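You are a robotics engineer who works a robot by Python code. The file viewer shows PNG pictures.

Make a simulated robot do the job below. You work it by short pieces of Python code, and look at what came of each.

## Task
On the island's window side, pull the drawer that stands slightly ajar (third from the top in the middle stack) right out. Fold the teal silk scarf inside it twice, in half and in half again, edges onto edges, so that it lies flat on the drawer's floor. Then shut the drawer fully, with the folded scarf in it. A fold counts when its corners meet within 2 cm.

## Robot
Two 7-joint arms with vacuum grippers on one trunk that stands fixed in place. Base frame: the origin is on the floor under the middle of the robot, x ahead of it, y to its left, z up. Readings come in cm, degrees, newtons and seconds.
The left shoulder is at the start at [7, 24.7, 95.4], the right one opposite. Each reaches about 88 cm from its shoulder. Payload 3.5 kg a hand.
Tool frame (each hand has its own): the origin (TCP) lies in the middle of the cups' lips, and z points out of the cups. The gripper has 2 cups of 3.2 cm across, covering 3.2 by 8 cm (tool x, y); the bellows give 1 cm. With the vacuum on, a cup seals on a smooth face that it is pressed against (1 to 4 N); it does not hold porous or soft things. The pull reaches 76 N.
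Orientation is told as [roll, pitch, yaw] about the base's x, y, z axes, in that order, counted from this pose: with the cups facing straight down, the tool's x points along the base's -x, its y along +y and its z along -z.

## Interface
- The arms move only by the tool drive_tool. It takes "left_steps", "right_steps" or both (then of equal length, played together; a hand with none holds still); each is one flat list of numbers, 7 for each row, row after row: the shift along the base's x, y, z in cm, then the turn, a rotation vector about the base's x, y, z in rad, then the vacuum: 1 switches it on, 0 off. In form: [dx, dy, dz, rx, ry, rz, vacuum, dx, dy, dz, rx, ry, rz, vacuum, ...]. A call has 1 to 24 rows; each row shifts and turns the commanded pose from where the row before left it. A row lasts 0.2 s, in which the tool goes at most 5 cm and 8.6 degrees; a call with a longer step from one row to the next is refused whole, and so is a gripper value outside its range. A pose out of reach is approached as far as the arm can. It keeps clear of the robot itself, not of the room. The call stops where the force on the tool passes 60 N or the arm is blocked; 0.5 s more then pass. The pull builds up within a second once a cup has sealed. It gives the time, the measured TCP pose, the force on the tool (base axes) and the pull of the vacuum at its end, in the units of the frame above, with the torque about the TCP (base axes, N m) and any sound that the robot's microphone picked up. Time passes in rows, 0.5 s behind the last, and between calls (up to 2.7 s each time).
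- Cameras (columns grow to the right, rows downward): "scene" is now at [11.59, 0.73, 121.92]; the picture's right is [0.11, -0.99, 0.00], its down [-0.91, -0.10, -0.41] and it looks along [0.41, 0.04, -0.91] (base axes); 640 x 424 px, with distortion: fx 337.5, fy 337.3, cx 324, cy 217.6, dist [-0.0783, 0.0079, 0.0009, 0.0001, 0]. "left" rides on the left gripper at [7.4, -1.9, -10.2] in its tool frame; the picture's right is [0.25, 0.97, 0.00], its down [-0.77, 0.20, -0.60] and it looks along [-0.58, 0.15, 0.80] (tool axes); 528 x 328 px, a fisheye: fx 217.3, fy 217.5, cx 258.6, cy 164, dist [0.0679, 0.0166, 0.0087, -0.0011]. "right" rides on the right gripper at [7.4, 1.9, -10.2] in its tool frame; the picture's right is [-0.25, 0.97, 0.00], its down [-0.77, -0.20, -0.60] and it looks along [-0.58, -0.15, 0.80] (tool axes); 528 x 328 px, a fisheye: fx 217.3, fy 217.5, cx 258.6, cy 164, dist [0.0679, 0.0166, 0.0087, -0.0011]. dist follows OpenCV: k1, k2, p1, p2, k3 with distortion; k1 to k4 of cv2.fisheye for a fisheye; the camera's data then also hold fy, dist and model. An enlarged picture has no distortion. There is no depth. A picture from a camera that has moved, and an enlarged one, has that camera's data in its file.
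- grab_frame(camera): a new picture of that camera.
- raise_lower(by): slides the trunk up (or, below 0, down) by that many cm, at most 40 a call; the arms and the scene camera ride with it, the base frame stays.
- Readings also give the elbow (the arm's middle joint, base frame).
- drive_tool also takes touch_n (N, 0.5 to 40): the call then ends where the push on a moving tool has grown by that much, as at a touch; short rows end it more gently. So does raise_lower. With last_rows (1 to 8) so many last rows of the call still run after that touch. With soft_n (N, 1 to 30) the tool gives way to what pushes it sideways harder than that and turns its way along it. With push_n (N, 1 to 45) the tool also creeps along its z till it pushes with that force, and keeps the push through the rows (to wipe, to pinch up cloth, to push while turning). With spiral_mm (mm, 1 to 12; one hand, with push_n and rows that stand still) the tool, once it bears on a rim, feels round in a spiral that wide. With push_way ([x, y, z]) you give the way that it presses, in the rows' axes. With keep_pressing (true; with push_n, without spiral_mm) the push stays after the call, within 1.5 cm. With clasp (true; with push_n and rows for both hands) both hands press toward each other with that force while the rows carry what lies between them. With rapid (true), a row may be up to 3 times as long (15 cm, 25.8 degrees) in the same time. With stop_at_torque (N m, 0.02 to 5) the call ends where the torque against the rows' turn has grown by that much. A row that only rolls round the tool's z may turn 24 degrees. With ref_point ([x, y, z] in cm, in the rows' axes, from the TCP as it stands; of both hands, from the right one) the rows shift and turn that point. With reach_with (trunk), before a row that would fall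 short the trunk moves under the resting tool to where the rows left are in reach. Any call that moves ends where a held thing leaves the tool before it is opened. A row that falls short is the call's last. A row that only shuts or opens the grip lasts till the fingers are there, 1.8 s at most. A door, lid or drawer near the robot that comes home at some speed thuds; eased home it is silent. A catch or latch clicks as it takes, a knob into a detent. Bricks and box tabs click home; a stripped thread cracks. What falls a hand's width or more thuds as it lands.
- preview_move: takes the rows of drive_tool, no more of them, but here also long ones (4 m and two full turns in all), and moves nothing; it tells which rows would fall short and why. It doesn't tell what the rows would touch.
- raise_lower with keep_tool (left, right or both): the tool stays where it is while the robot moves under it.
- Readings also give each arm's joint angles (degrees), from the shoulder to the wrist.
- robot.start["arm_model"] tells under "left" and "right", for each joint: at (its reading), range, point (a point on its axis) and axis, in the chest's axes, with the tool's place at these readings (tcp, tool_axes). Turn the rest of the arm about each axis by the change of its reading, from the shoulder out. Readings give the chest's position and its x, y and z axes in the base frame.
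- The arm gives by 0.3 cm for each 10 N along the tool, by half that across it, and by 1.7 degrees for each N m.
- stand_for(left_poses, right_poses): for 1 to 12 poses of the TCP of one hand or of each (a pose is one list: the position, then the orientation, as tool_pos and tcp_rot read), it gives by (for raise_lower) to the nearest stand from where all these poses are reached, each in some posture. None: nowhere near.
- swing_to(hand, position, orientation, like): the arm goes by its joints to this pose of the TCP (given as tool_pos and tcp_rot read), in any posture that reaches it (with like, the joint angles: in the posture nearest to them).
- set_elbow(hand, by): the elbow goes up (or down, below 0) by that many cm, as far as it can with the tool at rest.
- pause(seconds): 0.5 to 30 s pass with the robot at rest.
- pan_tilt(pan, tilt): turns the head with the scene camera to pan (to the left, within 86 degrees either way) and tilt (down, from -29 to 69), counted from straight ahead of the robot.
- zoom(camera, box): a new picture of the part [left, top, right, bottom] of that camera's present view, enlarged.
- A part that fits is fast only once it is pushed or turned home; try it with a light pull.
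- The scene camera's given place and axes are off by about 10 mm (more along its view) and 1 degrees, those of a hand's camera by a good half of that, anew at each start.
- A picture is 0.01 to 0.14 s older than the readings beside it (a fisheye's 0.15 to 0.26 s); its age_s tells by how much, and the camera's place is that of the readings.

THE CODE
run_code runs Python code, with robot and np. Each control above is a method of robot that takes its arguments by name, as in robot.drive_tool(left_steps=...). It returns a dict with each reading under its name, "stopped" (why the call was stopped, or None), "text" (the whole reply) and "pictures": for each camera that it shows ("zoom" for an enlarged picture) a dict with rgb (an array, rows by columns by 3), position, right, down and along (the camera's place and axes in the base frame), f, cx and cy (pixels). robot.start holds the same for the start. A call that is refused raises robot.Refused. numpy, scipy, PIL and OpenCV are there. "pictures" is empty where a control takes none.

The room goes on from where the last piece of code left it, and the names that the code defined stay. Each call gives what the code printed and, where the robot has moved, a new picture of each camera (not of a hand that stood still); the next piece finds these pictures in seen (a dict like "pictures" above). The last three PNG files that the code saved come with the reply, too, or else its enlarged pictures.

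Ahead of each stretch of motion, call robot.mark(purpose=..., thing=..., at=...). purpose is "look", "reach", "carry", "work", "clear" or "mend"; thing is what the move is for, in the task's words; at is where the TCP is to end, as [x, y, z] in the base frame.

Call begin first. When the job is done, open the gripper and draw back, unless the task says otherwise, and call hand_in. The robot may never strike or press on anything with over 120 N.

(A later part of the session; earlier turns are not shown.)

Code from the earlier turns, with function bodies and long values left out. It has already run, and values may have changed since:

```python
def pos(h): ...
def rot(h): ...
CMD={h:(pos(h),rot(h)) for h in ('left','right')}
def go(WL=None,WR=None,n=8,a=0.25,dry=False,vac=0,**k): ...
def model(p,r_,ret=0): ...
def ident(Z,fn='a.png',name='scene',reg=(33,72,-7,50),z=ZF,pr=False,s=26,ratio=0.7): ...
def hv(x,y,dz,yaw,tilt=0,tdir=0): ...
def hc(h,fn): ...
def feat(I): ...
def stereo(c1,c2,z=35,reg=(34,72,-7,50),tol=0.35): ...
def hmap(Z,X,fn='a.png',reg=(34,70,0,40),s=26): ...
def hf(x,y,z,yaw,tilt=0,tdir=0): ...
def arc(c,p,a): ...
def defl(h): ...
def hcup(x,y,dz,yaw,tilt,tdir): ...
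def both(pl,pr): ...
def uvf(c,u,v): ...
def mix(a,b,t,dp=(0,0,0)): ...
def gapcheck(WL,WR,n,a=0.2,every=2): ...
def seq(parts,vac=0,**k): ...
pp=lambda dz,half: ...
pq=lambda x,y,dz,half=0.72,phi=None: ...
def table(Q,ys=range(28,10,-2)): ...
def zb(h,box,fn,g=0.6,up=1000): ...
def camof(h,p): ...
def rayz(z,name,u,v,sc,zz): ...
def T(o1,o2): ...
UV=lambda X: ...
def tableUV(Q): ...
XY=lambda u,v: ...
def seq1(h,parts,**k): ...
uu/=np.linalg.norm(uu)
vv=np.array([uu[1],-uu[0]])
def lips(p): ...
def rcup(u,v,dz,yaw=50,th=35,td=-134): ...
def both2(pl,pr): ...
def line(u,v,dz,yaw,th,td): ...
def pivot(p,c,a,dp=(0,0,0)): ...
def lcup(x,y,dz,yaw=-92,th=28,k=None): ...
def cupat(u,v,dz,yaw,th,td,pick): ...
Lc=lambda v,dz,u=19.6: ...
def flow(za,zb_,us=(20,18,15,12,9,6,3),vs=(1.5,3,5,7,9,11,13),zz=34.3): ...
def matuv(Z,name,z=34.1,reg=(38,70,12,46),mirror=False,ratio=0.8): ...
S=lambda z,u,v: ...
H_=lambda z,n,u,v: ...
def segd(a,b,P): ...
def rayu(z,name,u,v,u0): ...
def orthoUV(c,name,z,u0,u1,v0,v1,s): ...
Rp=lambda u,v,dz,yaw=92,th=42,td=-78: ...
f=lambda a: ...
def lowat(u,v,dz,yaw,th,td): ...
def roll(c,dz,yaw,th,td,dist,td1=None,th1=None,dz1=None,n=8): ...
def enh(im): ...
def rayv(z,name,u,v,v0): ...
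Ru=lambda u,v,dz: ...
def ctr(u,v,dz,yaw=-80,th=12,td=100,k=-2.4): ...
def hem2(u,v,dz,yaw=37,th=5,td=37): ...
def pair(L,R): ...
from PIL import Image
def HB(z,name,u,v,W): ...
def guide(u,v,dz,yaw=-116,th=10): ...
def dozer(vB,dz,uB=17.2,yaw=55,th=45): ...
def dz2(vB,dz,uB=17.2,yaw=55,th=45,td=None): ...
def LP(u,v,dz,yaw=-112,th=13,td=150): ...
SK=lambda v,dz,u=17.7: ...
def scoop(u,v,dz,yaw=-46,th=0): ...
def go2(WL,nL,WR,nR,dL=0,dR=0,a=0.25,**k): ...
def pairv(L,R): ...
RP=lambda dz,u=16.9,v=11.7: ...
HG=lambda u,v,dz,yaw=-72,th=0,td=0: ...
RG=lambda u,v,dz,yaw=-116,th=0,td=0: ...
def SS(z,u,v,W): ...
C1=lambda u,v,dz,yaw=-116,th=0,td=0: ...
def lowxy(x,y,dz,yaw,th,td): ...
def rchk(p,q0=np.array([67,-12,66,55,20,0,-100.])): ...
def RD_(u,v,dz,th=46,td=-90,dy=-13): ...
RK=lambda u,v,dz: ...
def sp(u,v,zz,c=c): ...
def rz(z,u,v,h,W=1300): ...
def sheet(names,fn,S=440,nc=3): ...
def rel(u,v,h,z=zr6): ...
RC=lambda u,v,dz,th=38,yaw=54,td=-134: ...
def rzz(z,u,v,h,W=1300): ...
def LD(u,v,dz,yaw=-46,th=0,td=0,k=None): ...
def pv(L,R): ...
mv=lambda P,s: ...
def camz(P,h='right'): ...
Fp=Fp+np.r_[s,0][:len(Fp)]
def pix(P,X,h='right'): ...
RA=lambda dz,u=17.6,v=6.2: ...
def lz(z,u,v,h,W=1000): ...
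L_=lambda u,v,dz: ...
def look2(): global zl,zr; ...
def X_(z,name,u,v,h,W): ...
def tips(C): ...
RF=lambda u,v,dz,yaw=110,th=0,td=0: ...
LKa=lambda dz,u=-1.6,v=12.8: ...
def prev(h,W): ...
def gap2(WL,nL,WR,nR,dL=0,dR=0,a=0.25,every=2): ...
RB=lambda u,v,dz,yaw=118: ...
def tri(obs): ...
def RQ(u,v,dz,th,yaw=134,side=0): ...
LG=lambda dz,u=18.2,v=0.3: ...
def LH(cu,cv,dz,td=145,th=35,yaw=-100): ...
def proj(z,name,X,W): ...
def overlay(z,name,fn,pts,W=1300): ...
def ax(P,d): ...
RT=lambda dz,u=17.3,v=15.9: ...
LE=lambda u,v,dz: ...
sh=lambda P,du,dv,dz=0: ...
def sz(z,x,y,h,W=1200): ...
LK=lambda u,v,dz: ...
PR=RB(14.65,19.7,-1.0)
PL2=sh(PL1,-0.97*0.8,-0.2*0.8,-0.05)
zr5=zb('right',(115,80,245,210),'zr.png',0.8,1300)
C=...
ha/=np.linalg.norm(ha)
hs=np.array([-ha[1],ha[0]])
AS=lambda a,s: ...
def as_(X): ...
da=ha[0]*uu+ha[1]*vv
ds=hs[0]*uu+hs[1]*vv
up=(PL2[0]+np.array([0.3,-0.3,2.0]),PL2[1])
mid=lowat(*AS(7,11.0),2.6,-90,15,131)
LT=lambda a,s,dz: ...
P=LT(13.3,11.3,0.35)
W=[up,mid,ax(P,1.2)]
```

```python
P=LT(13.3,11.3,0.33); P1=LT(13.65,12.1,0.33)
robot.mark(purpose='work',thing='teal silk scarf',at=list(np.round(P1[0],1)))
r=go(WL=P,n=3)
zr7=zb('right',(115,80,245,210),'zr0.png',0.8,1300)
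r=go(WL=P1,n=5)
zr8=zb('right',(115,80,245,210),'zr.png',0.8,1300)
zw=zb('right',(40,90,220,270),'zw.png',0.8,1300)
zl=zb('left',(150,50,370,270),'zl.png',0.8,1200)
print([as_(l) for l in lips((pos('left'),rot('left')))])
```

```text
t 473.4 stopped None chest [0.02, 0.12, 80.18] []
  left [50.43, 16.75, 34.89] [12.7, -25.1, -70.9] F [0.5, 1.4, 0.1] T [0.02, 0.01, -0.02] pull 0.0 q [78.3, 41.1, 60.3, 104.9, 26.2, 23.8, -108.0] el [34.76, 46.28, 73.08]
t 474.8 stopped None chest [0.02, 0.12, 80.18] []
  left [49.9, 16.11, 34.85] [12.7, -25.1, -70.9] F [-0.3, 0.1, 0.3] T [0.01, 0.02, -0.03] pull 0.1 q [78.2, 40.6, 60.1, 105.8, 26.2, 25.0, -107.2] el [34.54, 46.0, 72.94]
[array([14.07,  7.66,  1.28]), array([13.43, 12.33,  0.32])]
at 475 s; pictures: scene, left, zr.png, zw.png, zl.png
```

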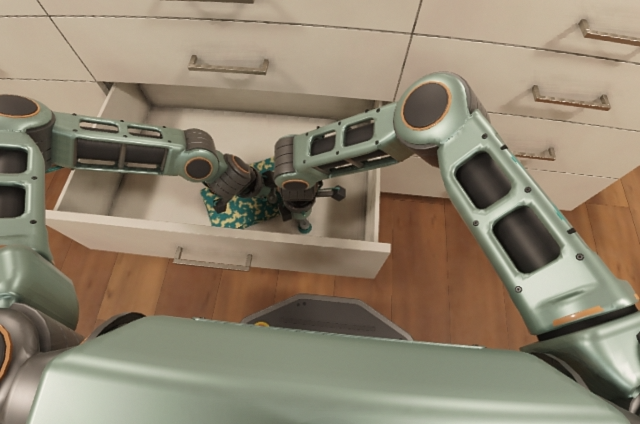

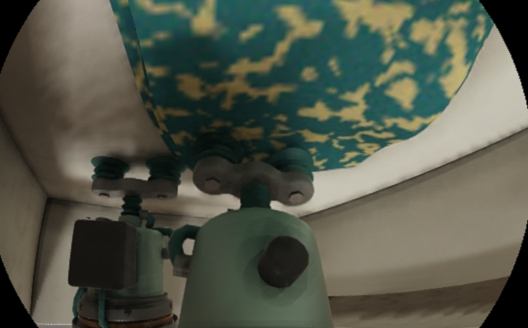

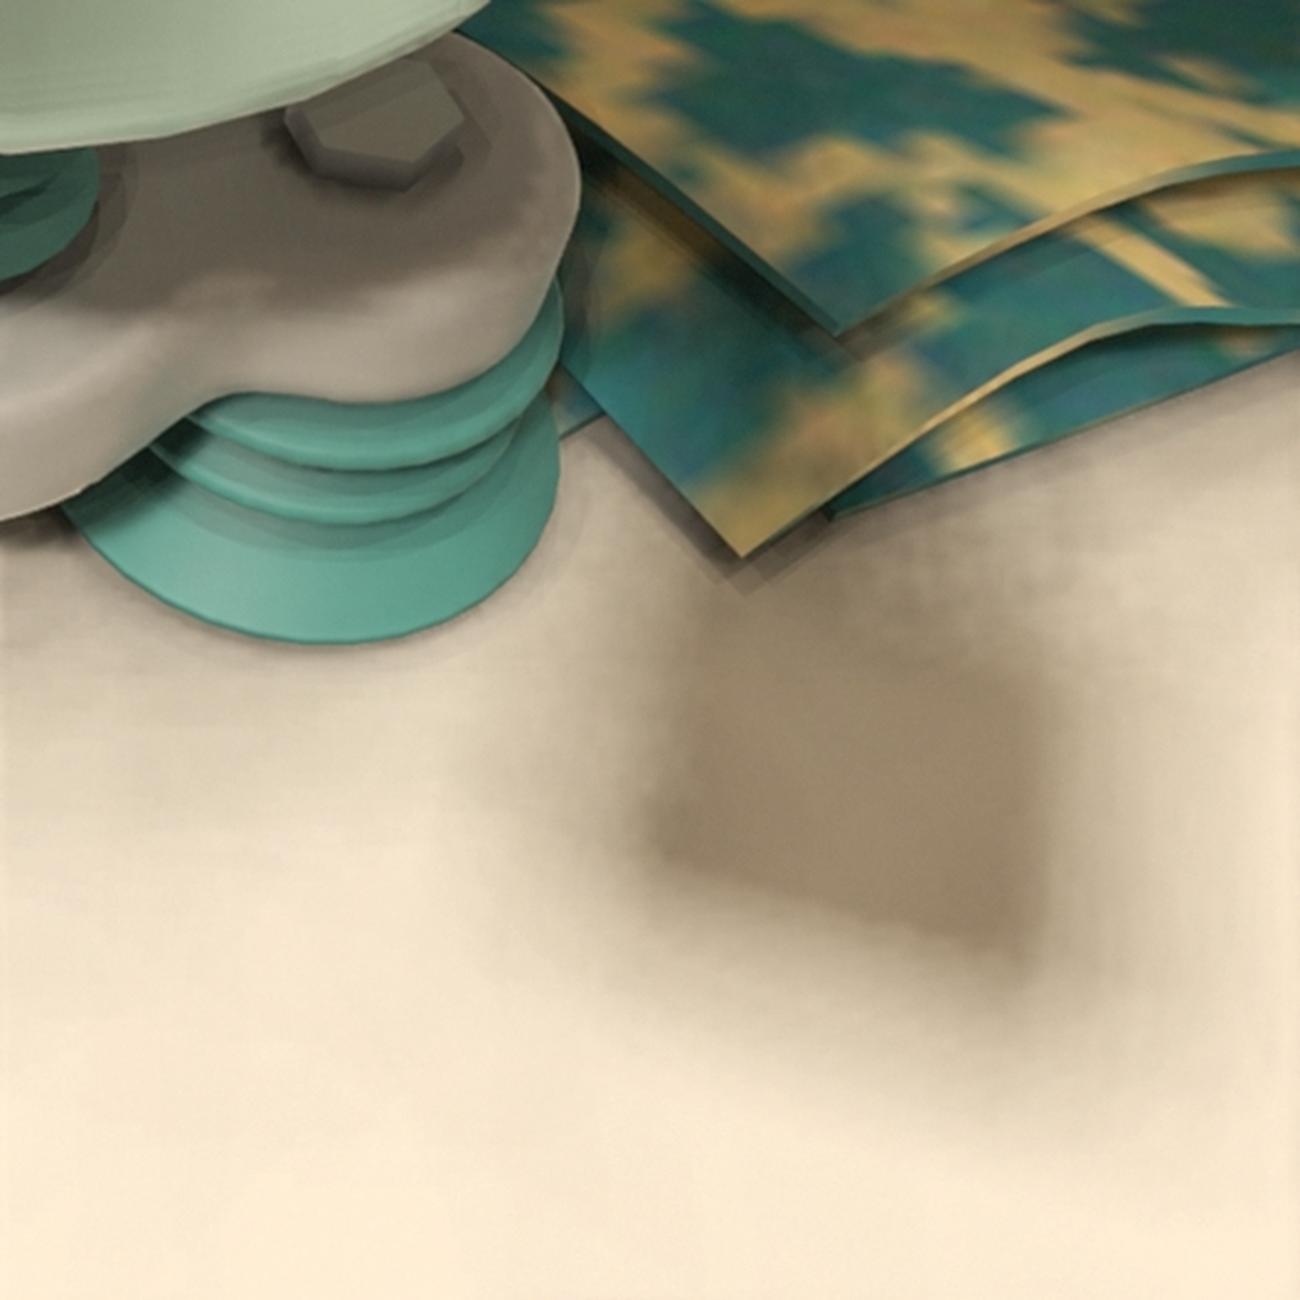

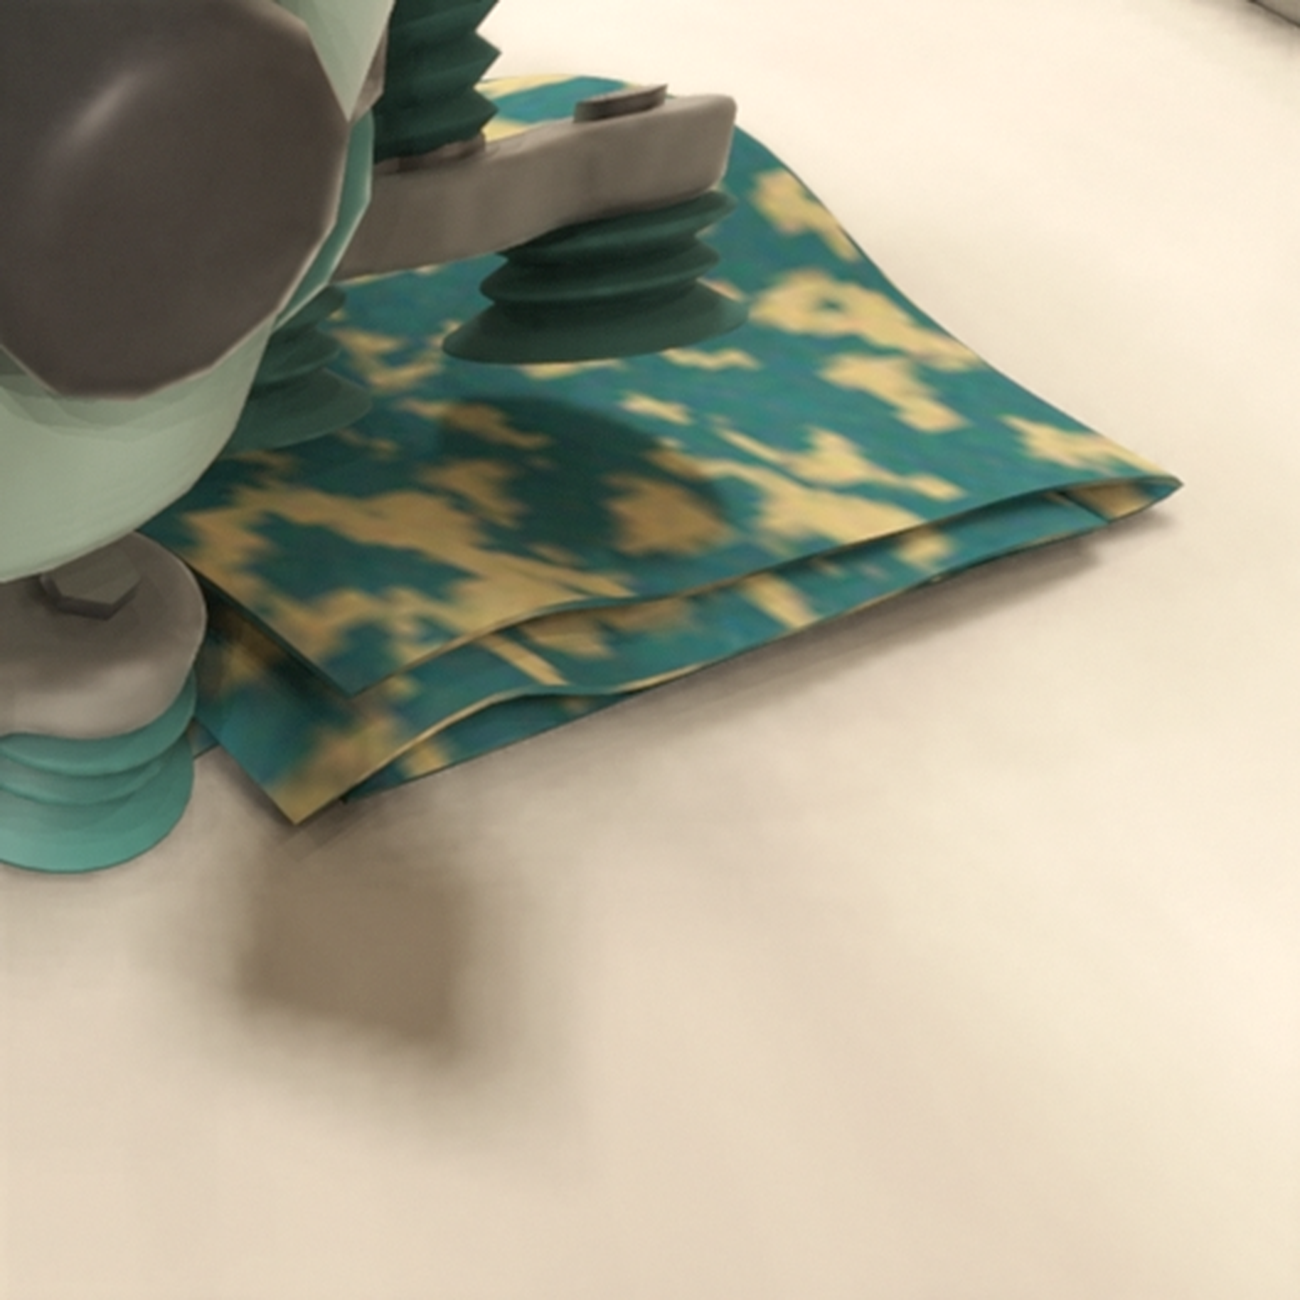

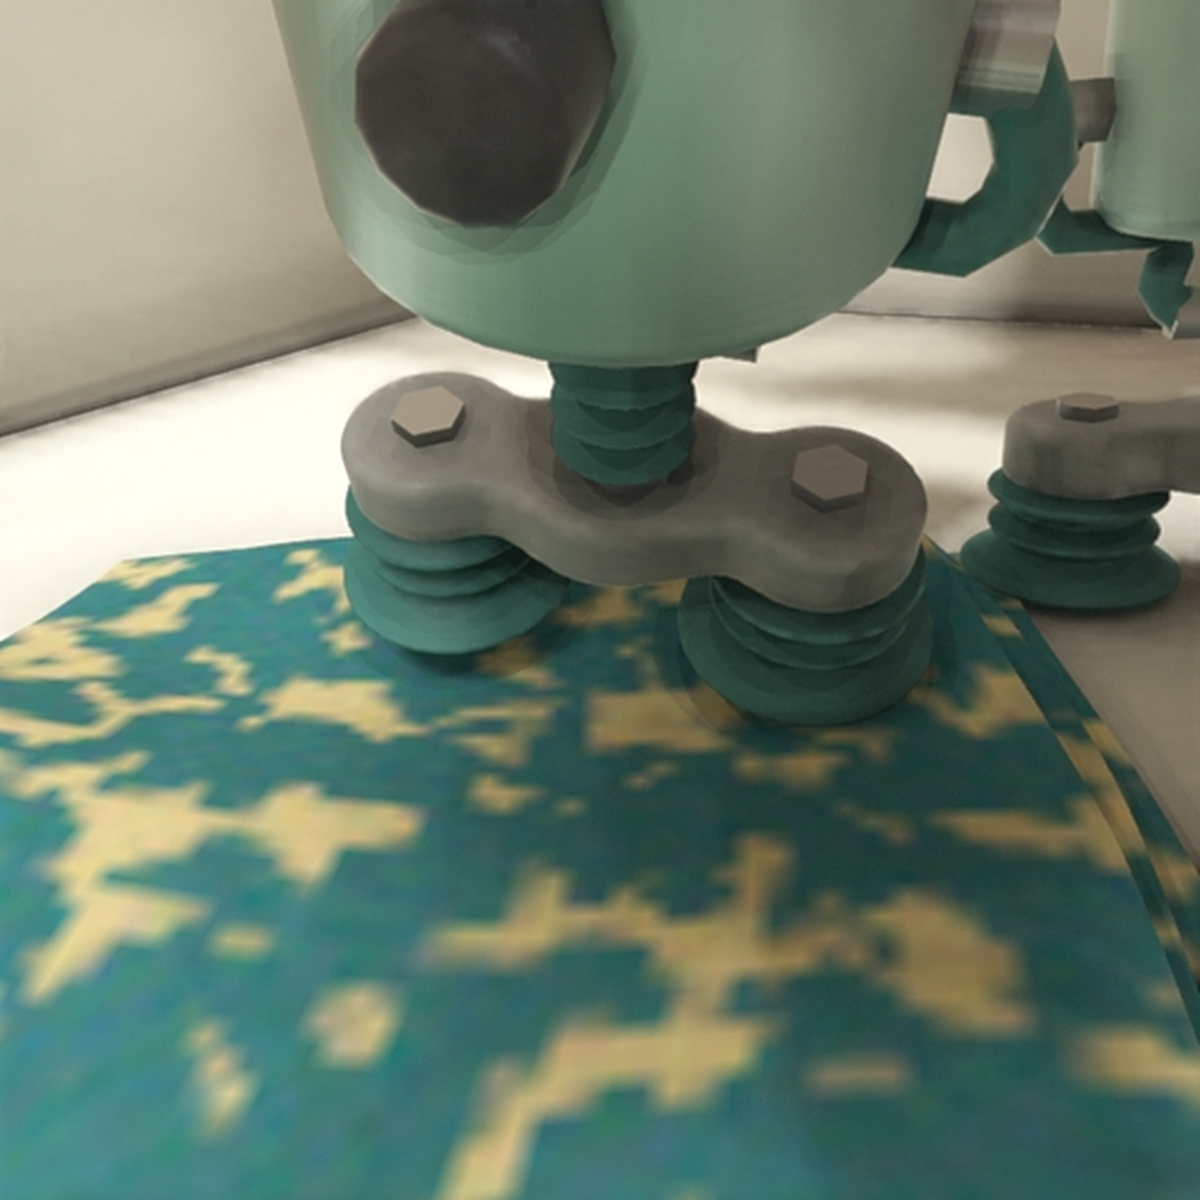

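```python
C={'TR':X_(zr8,'right',838,337,0.7,1300),'BR':X_(zr8,'right',743,558,0.35,1300),'TL':X_(zr8,'right',831,519,0.05,1300)}
for k,X in C.items(): print(k,as_(X))
print('G',as_(X_(zw,'right',1183,484,0.6,1300)),"G'",as_(X_(zw,'right',1107,520,0.5,1300)))
for yaw,th,td in ((-68,28,137),(-60,28,142),(-56,30,144),(-52,30,148)):
    P=lowat(*AS(14.6,12.6),0.15,yaw,th,td); g=pv(P,CMD['right']); print(yaw,th,td,round(g[0],1),g[1],g[2],[as_(l) for l in lips(P)],round(camz(P,'left'),1))
```

```text
TR [19.17 13.31  0.7 ]
BR [20.24 14.58  0.35]
TL [20.02 13.67  0.05]
G [19.43  0.22  0.6 ] G' [19.58  1.74  0.5 ]
-68 28 137 2.0 (12, 11) (4.9, 'front', 17) [array([15.23,  7.94,  1.2 ]), array([14.6 , 12.6 ,  0.25])] 7.4
-60 28 142 1.8 (12, 11) (4.3, 'front', 17) [array([14.6 ,  7.87,  1.09]), array([14.6 , 12.6 ,  0.25])] 7.3
-56 30 144 1.7 (12, 11) (3.6, 'front', 17) [array([14.26,  7.88,  1.07]), array([14.6 , 12.6 ,  0.25])] 6.9
-52 30 148 1.5 (12, 11) (3.1, 'front', 17) [array([13.93,  7.92,  1.07]), array([14.6 , 12.6 ,  0.25])] 6.9
at 475 s; pictures: none, as the robot has not moved
```

```python
Pa=LT(12.6,11.2,0.08); Pb=LT(13.5,11.95,0.08)
robot.mark(purpose='work',thing='teal silk scarf',at=list(np.round(Pb[0],1)))
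r=go(WL=[LT(13.55,12.05,0.8),LT(12.45,11.2,0.8),Pa],n=5)
zr7=zb('right',(115,80,245,210),'zr0.png',0.8,1300)
r=go(WL=Pb,n=5)
zr8=zb('right',(115,80,245,210),'zr.png',0.8,1300)
zw=zb('right',(40,90,220,270),'zw.png',0.8,1300)
zl=zb('left',(150,50,370,270),'zl.png',0.8,1200)
print([as_(l) for l in lips((pos('left'),rot('left')))])
```

```text
t 476.2 stopped None chest [0.02, 0.12, 80.18] []
  left [50.2, 17.39, 34.63] [12.7, -25.2, -70.9] F [0.8, -1.1, 0.6] T [0.0, 0.06, -0.03] pull 0.1 q [78.5, 41.9, 59.3, 105.2, 25.1, 23.5, -108.6] el [34.46, 46.52, 72.83]
t 477.5 stopped None chest [0.02, 0.12, 80.18] []
  left [50.1, 16.25, 34.6] [12.7, -25.1, -70.9] F [-0.3, 0.5, 0.2] T [0.04, 0.01, 0.02] pull 0.0 q [78.4, 40.3, 59.4, 105.2, 25.5, 24.5, -107.2] el [35.06, 45.64, 72.88]
[array([14.06,  7.42,  1.03]), array([13.42, 12.08,  0.07])]
at 478 s; pictures: scene, zr.png, zw.png, zl.png
```

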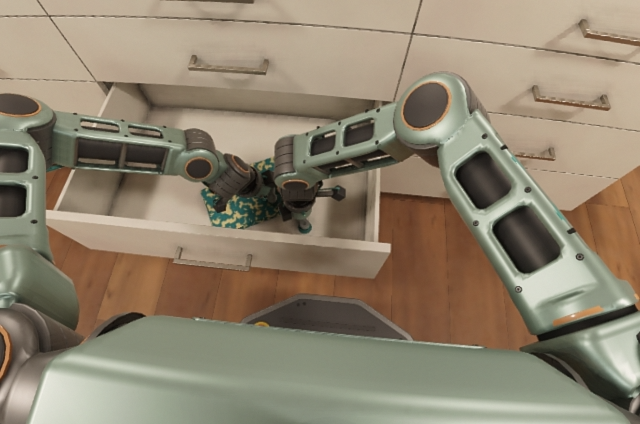

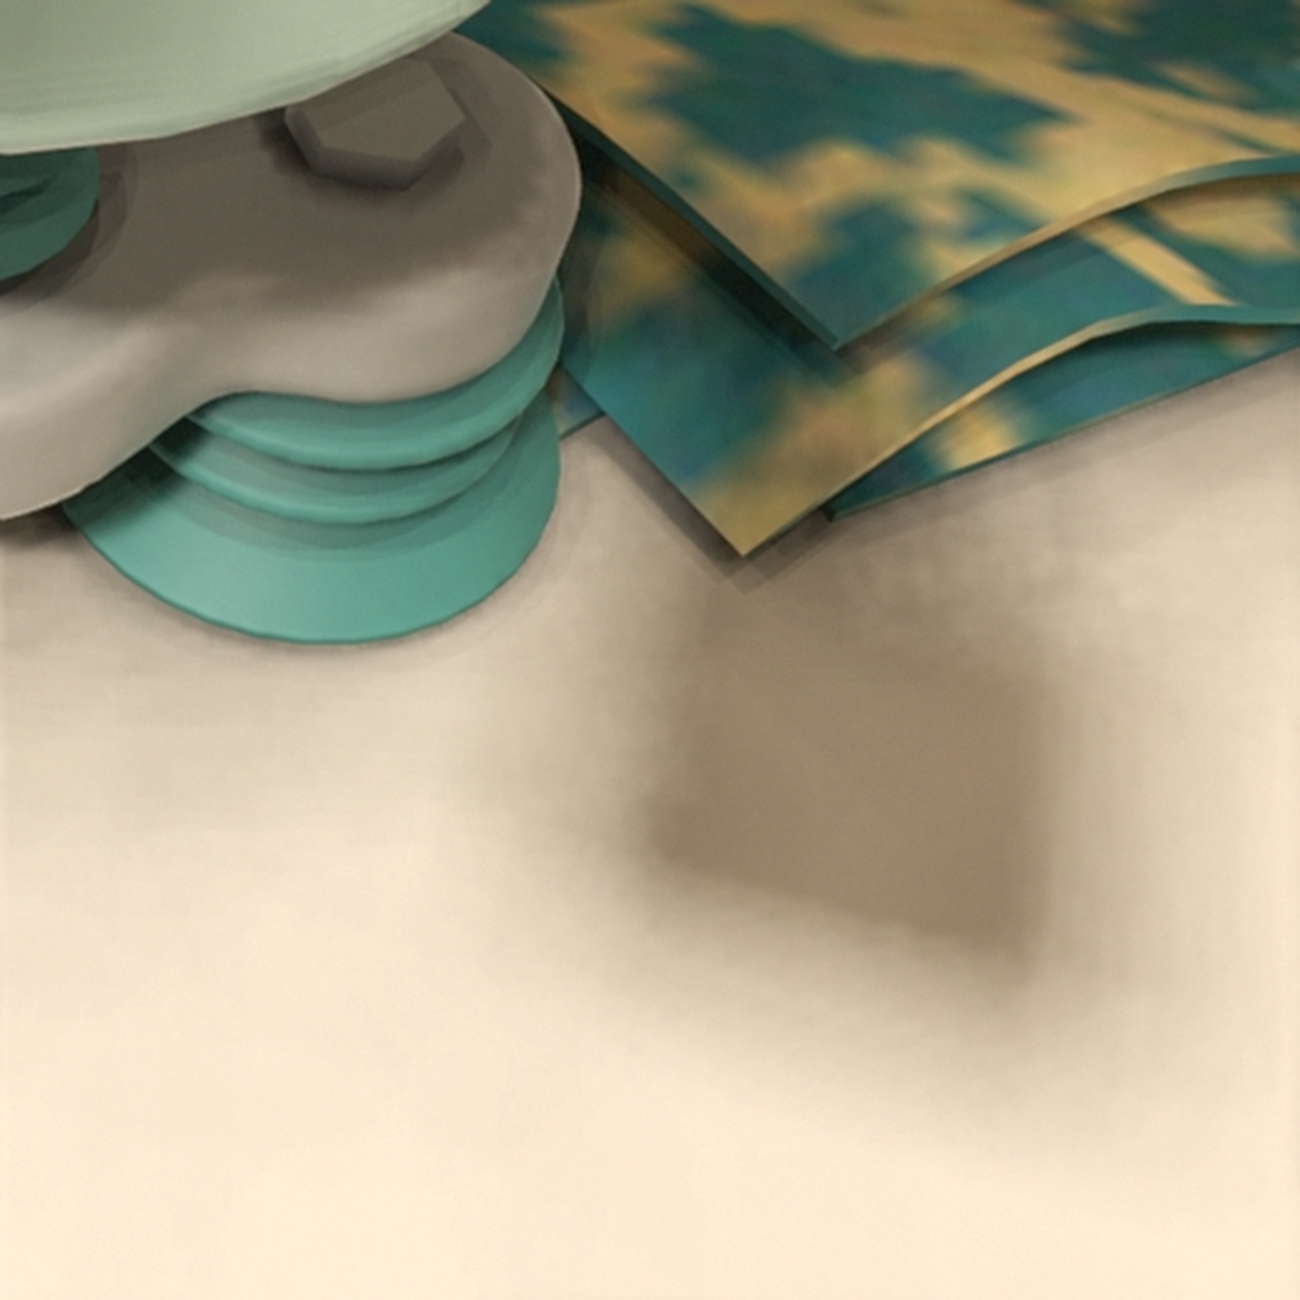

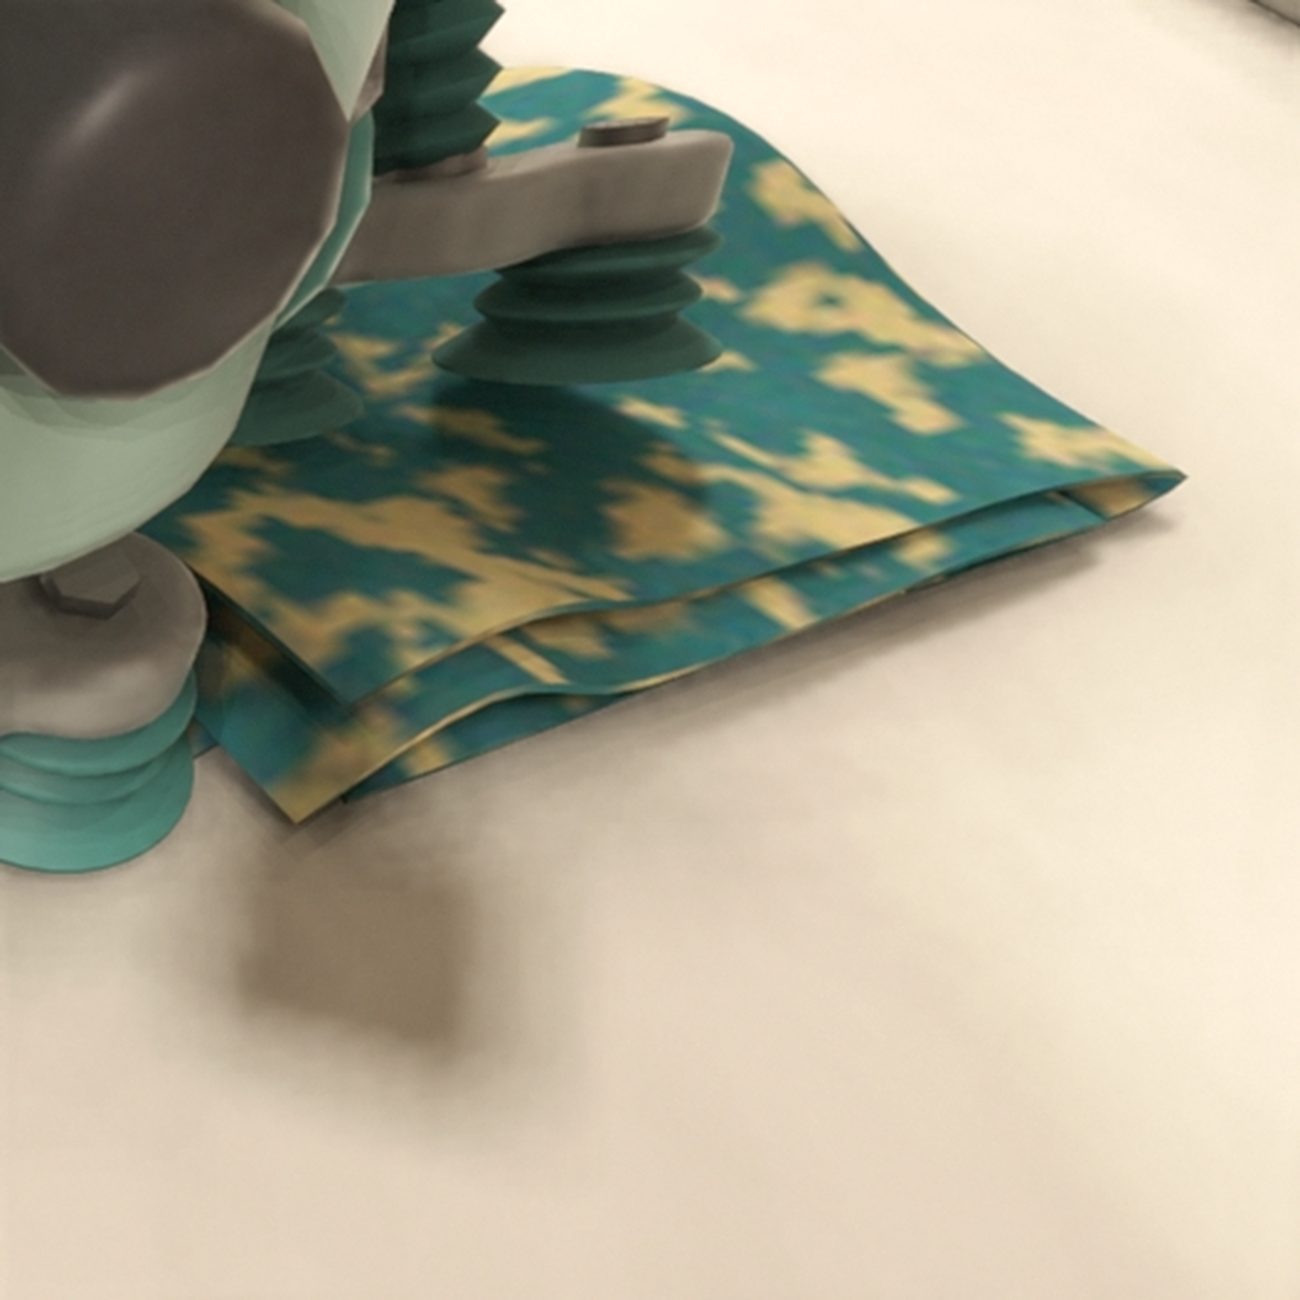

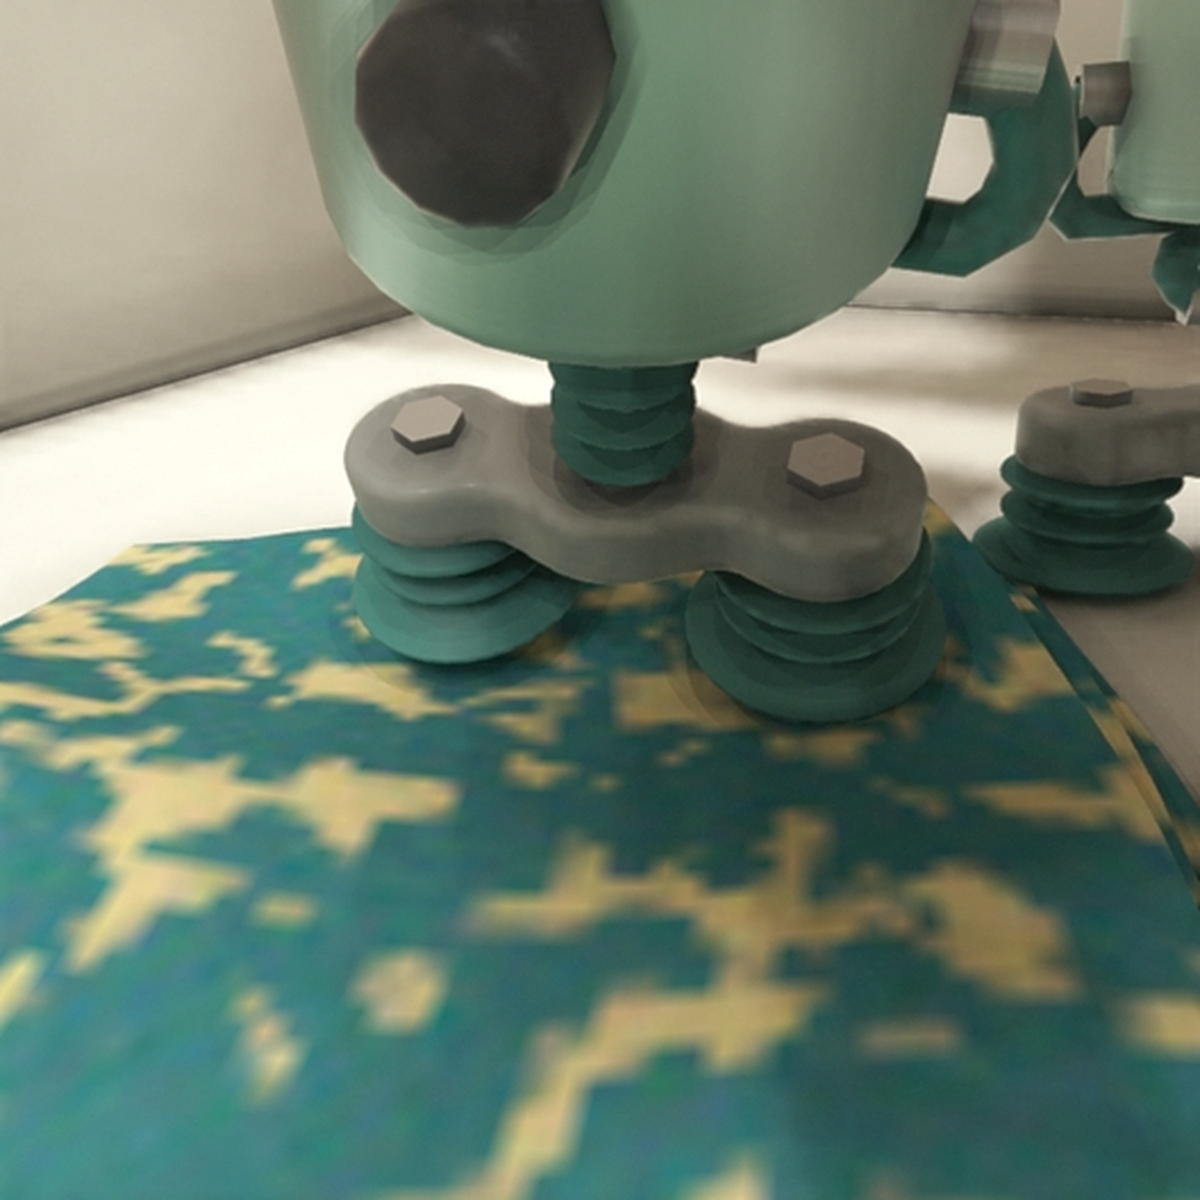

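View zr0.png

```text
The path zr0.png is not an absolute path, it should start with `/`. Maybe you meant /zr0.png?
```

```python
a=Image.open('zr0.png').crop((400,0,1300,700)); b=Image.open('zr.png').crop((400,0,1300,700))
im=Image.new('RGB',(900,1400)); im.paste(a,(0,0)); im.paste(b,(0,700)); im.save('cmp.png')
```

```text
at 478 s; pictures: cmp.png
```

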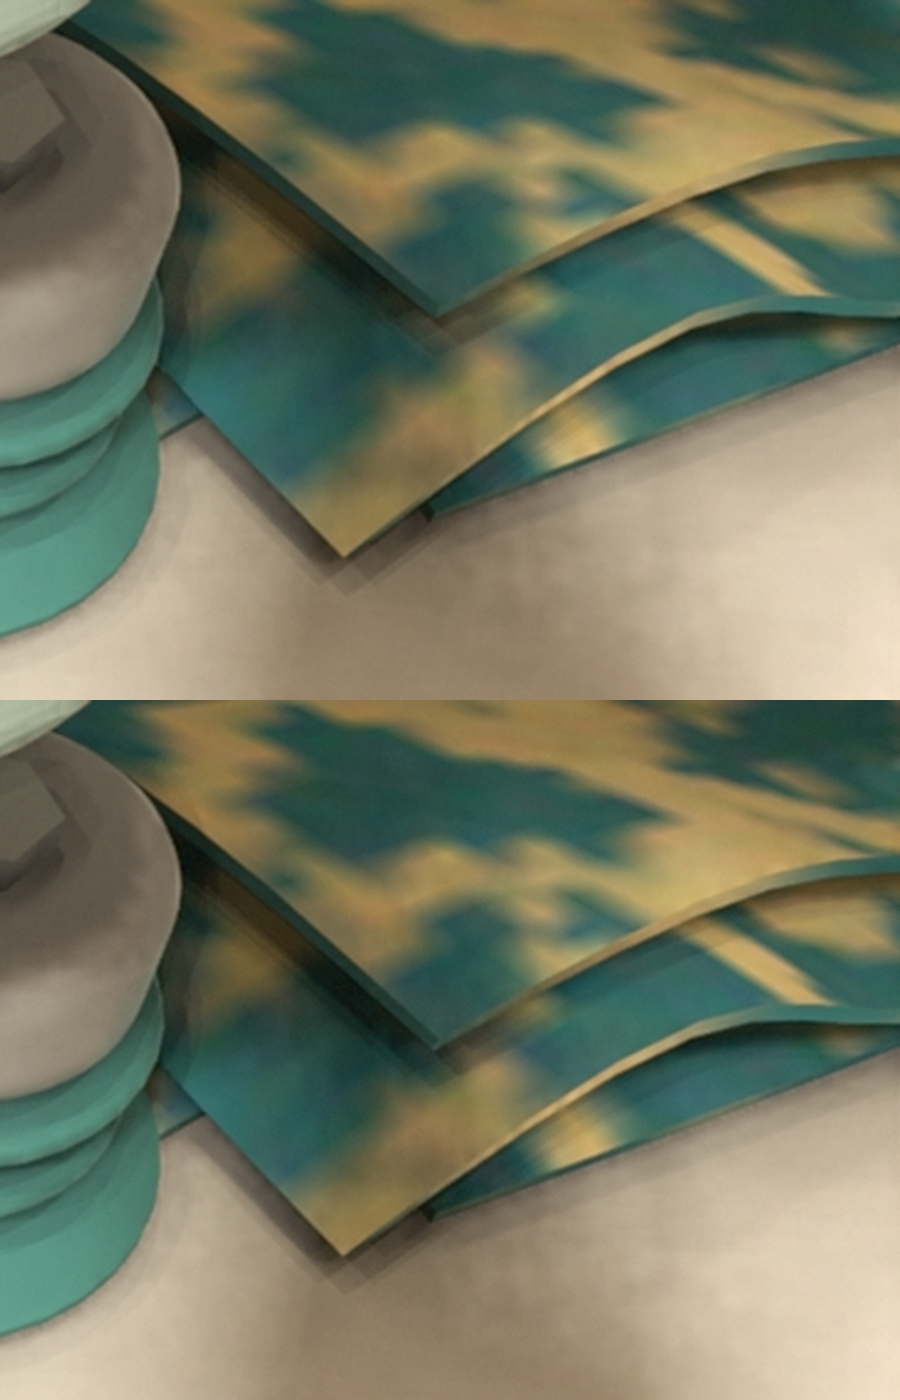

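```python
WL=[ax(Pb,1.0),ax(LT(12.0,11.5,0.5),2.5)]
WR=[RB(14.65,19.7,0.1),RB(14.6,19.95,0.7),RB(13.9,21.3,1.2)]
gap2(WL,6,WR,7,0,1,2)
robot.mark(purpose='clear',thing='teal silk scarf',at=list(np.round(WR[-1][0],1)))
r=go2(WL,6,WR,7,0,1)
zr9=zb('right',(115,80,245,210),'zr.png',0.8,1300)
zw=zb('right',(40,90,220,270),'zw.png',0.8,1300)
zl=zb('left',(130,100,250,220),'zl.png',0.7,1200)
```

```text
2 [50.  16.5 35.5] [43.8  8.7 32.5] gap 2.9 (4.6, 'front', 17) (4.8, 'front', 16) lip 0.9 -0.8 err 0.0 0.0
4 [49.3 17.8 36.9] [43.8  8.7 33.6] gap 3.7 (4.1, 'front', 17) (4.9, 'front', 17) lip 2.4 0.3 err 0.0 0.0
6 [49.  18.6 37.3] [42.8  8.3 34.5] gap 5.1 (3.9, 'front', 17) (4.1, 'front', 17) lip 2.8 1.2 err 0.0 0.0
8 [49.  18.6 37.3] [42.1  8.1 34.6] gap 5.5 (3.9, 'front', 17) (3.4, 'front', 17) lip 2.8 1.3 err 0.0 0.0
every row is in reach
t 479.6 stopped None chest [-0.05, 0.15, 80.58] []
  left [48.77, 18.38, 37.03] [12.7, -25.1, -70.9] F [0.3, 0.7, -0.2] T [-0.01, -0.01, -0.01] pull 0.3 q [80.2, 45.8, 59.9, 110.4, 27.2, 24.8, -108.4] el [33.49, 48.47, 74.67]
  right [42.01, 7.84, 34.52] [-0.2, -0.4, 118.0] F [-0.4, -0.2, -0.1] T [0.01, 0.03, -0.01] pull 0.1 q [88.9, -16.9, 47.9, 81.5, 48.0, -4.5, -107.5] el [40.43, -12.24, 77.83]
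at 480 s; pictures: scene, right, left, zr.png, zw.png, zl.png
```

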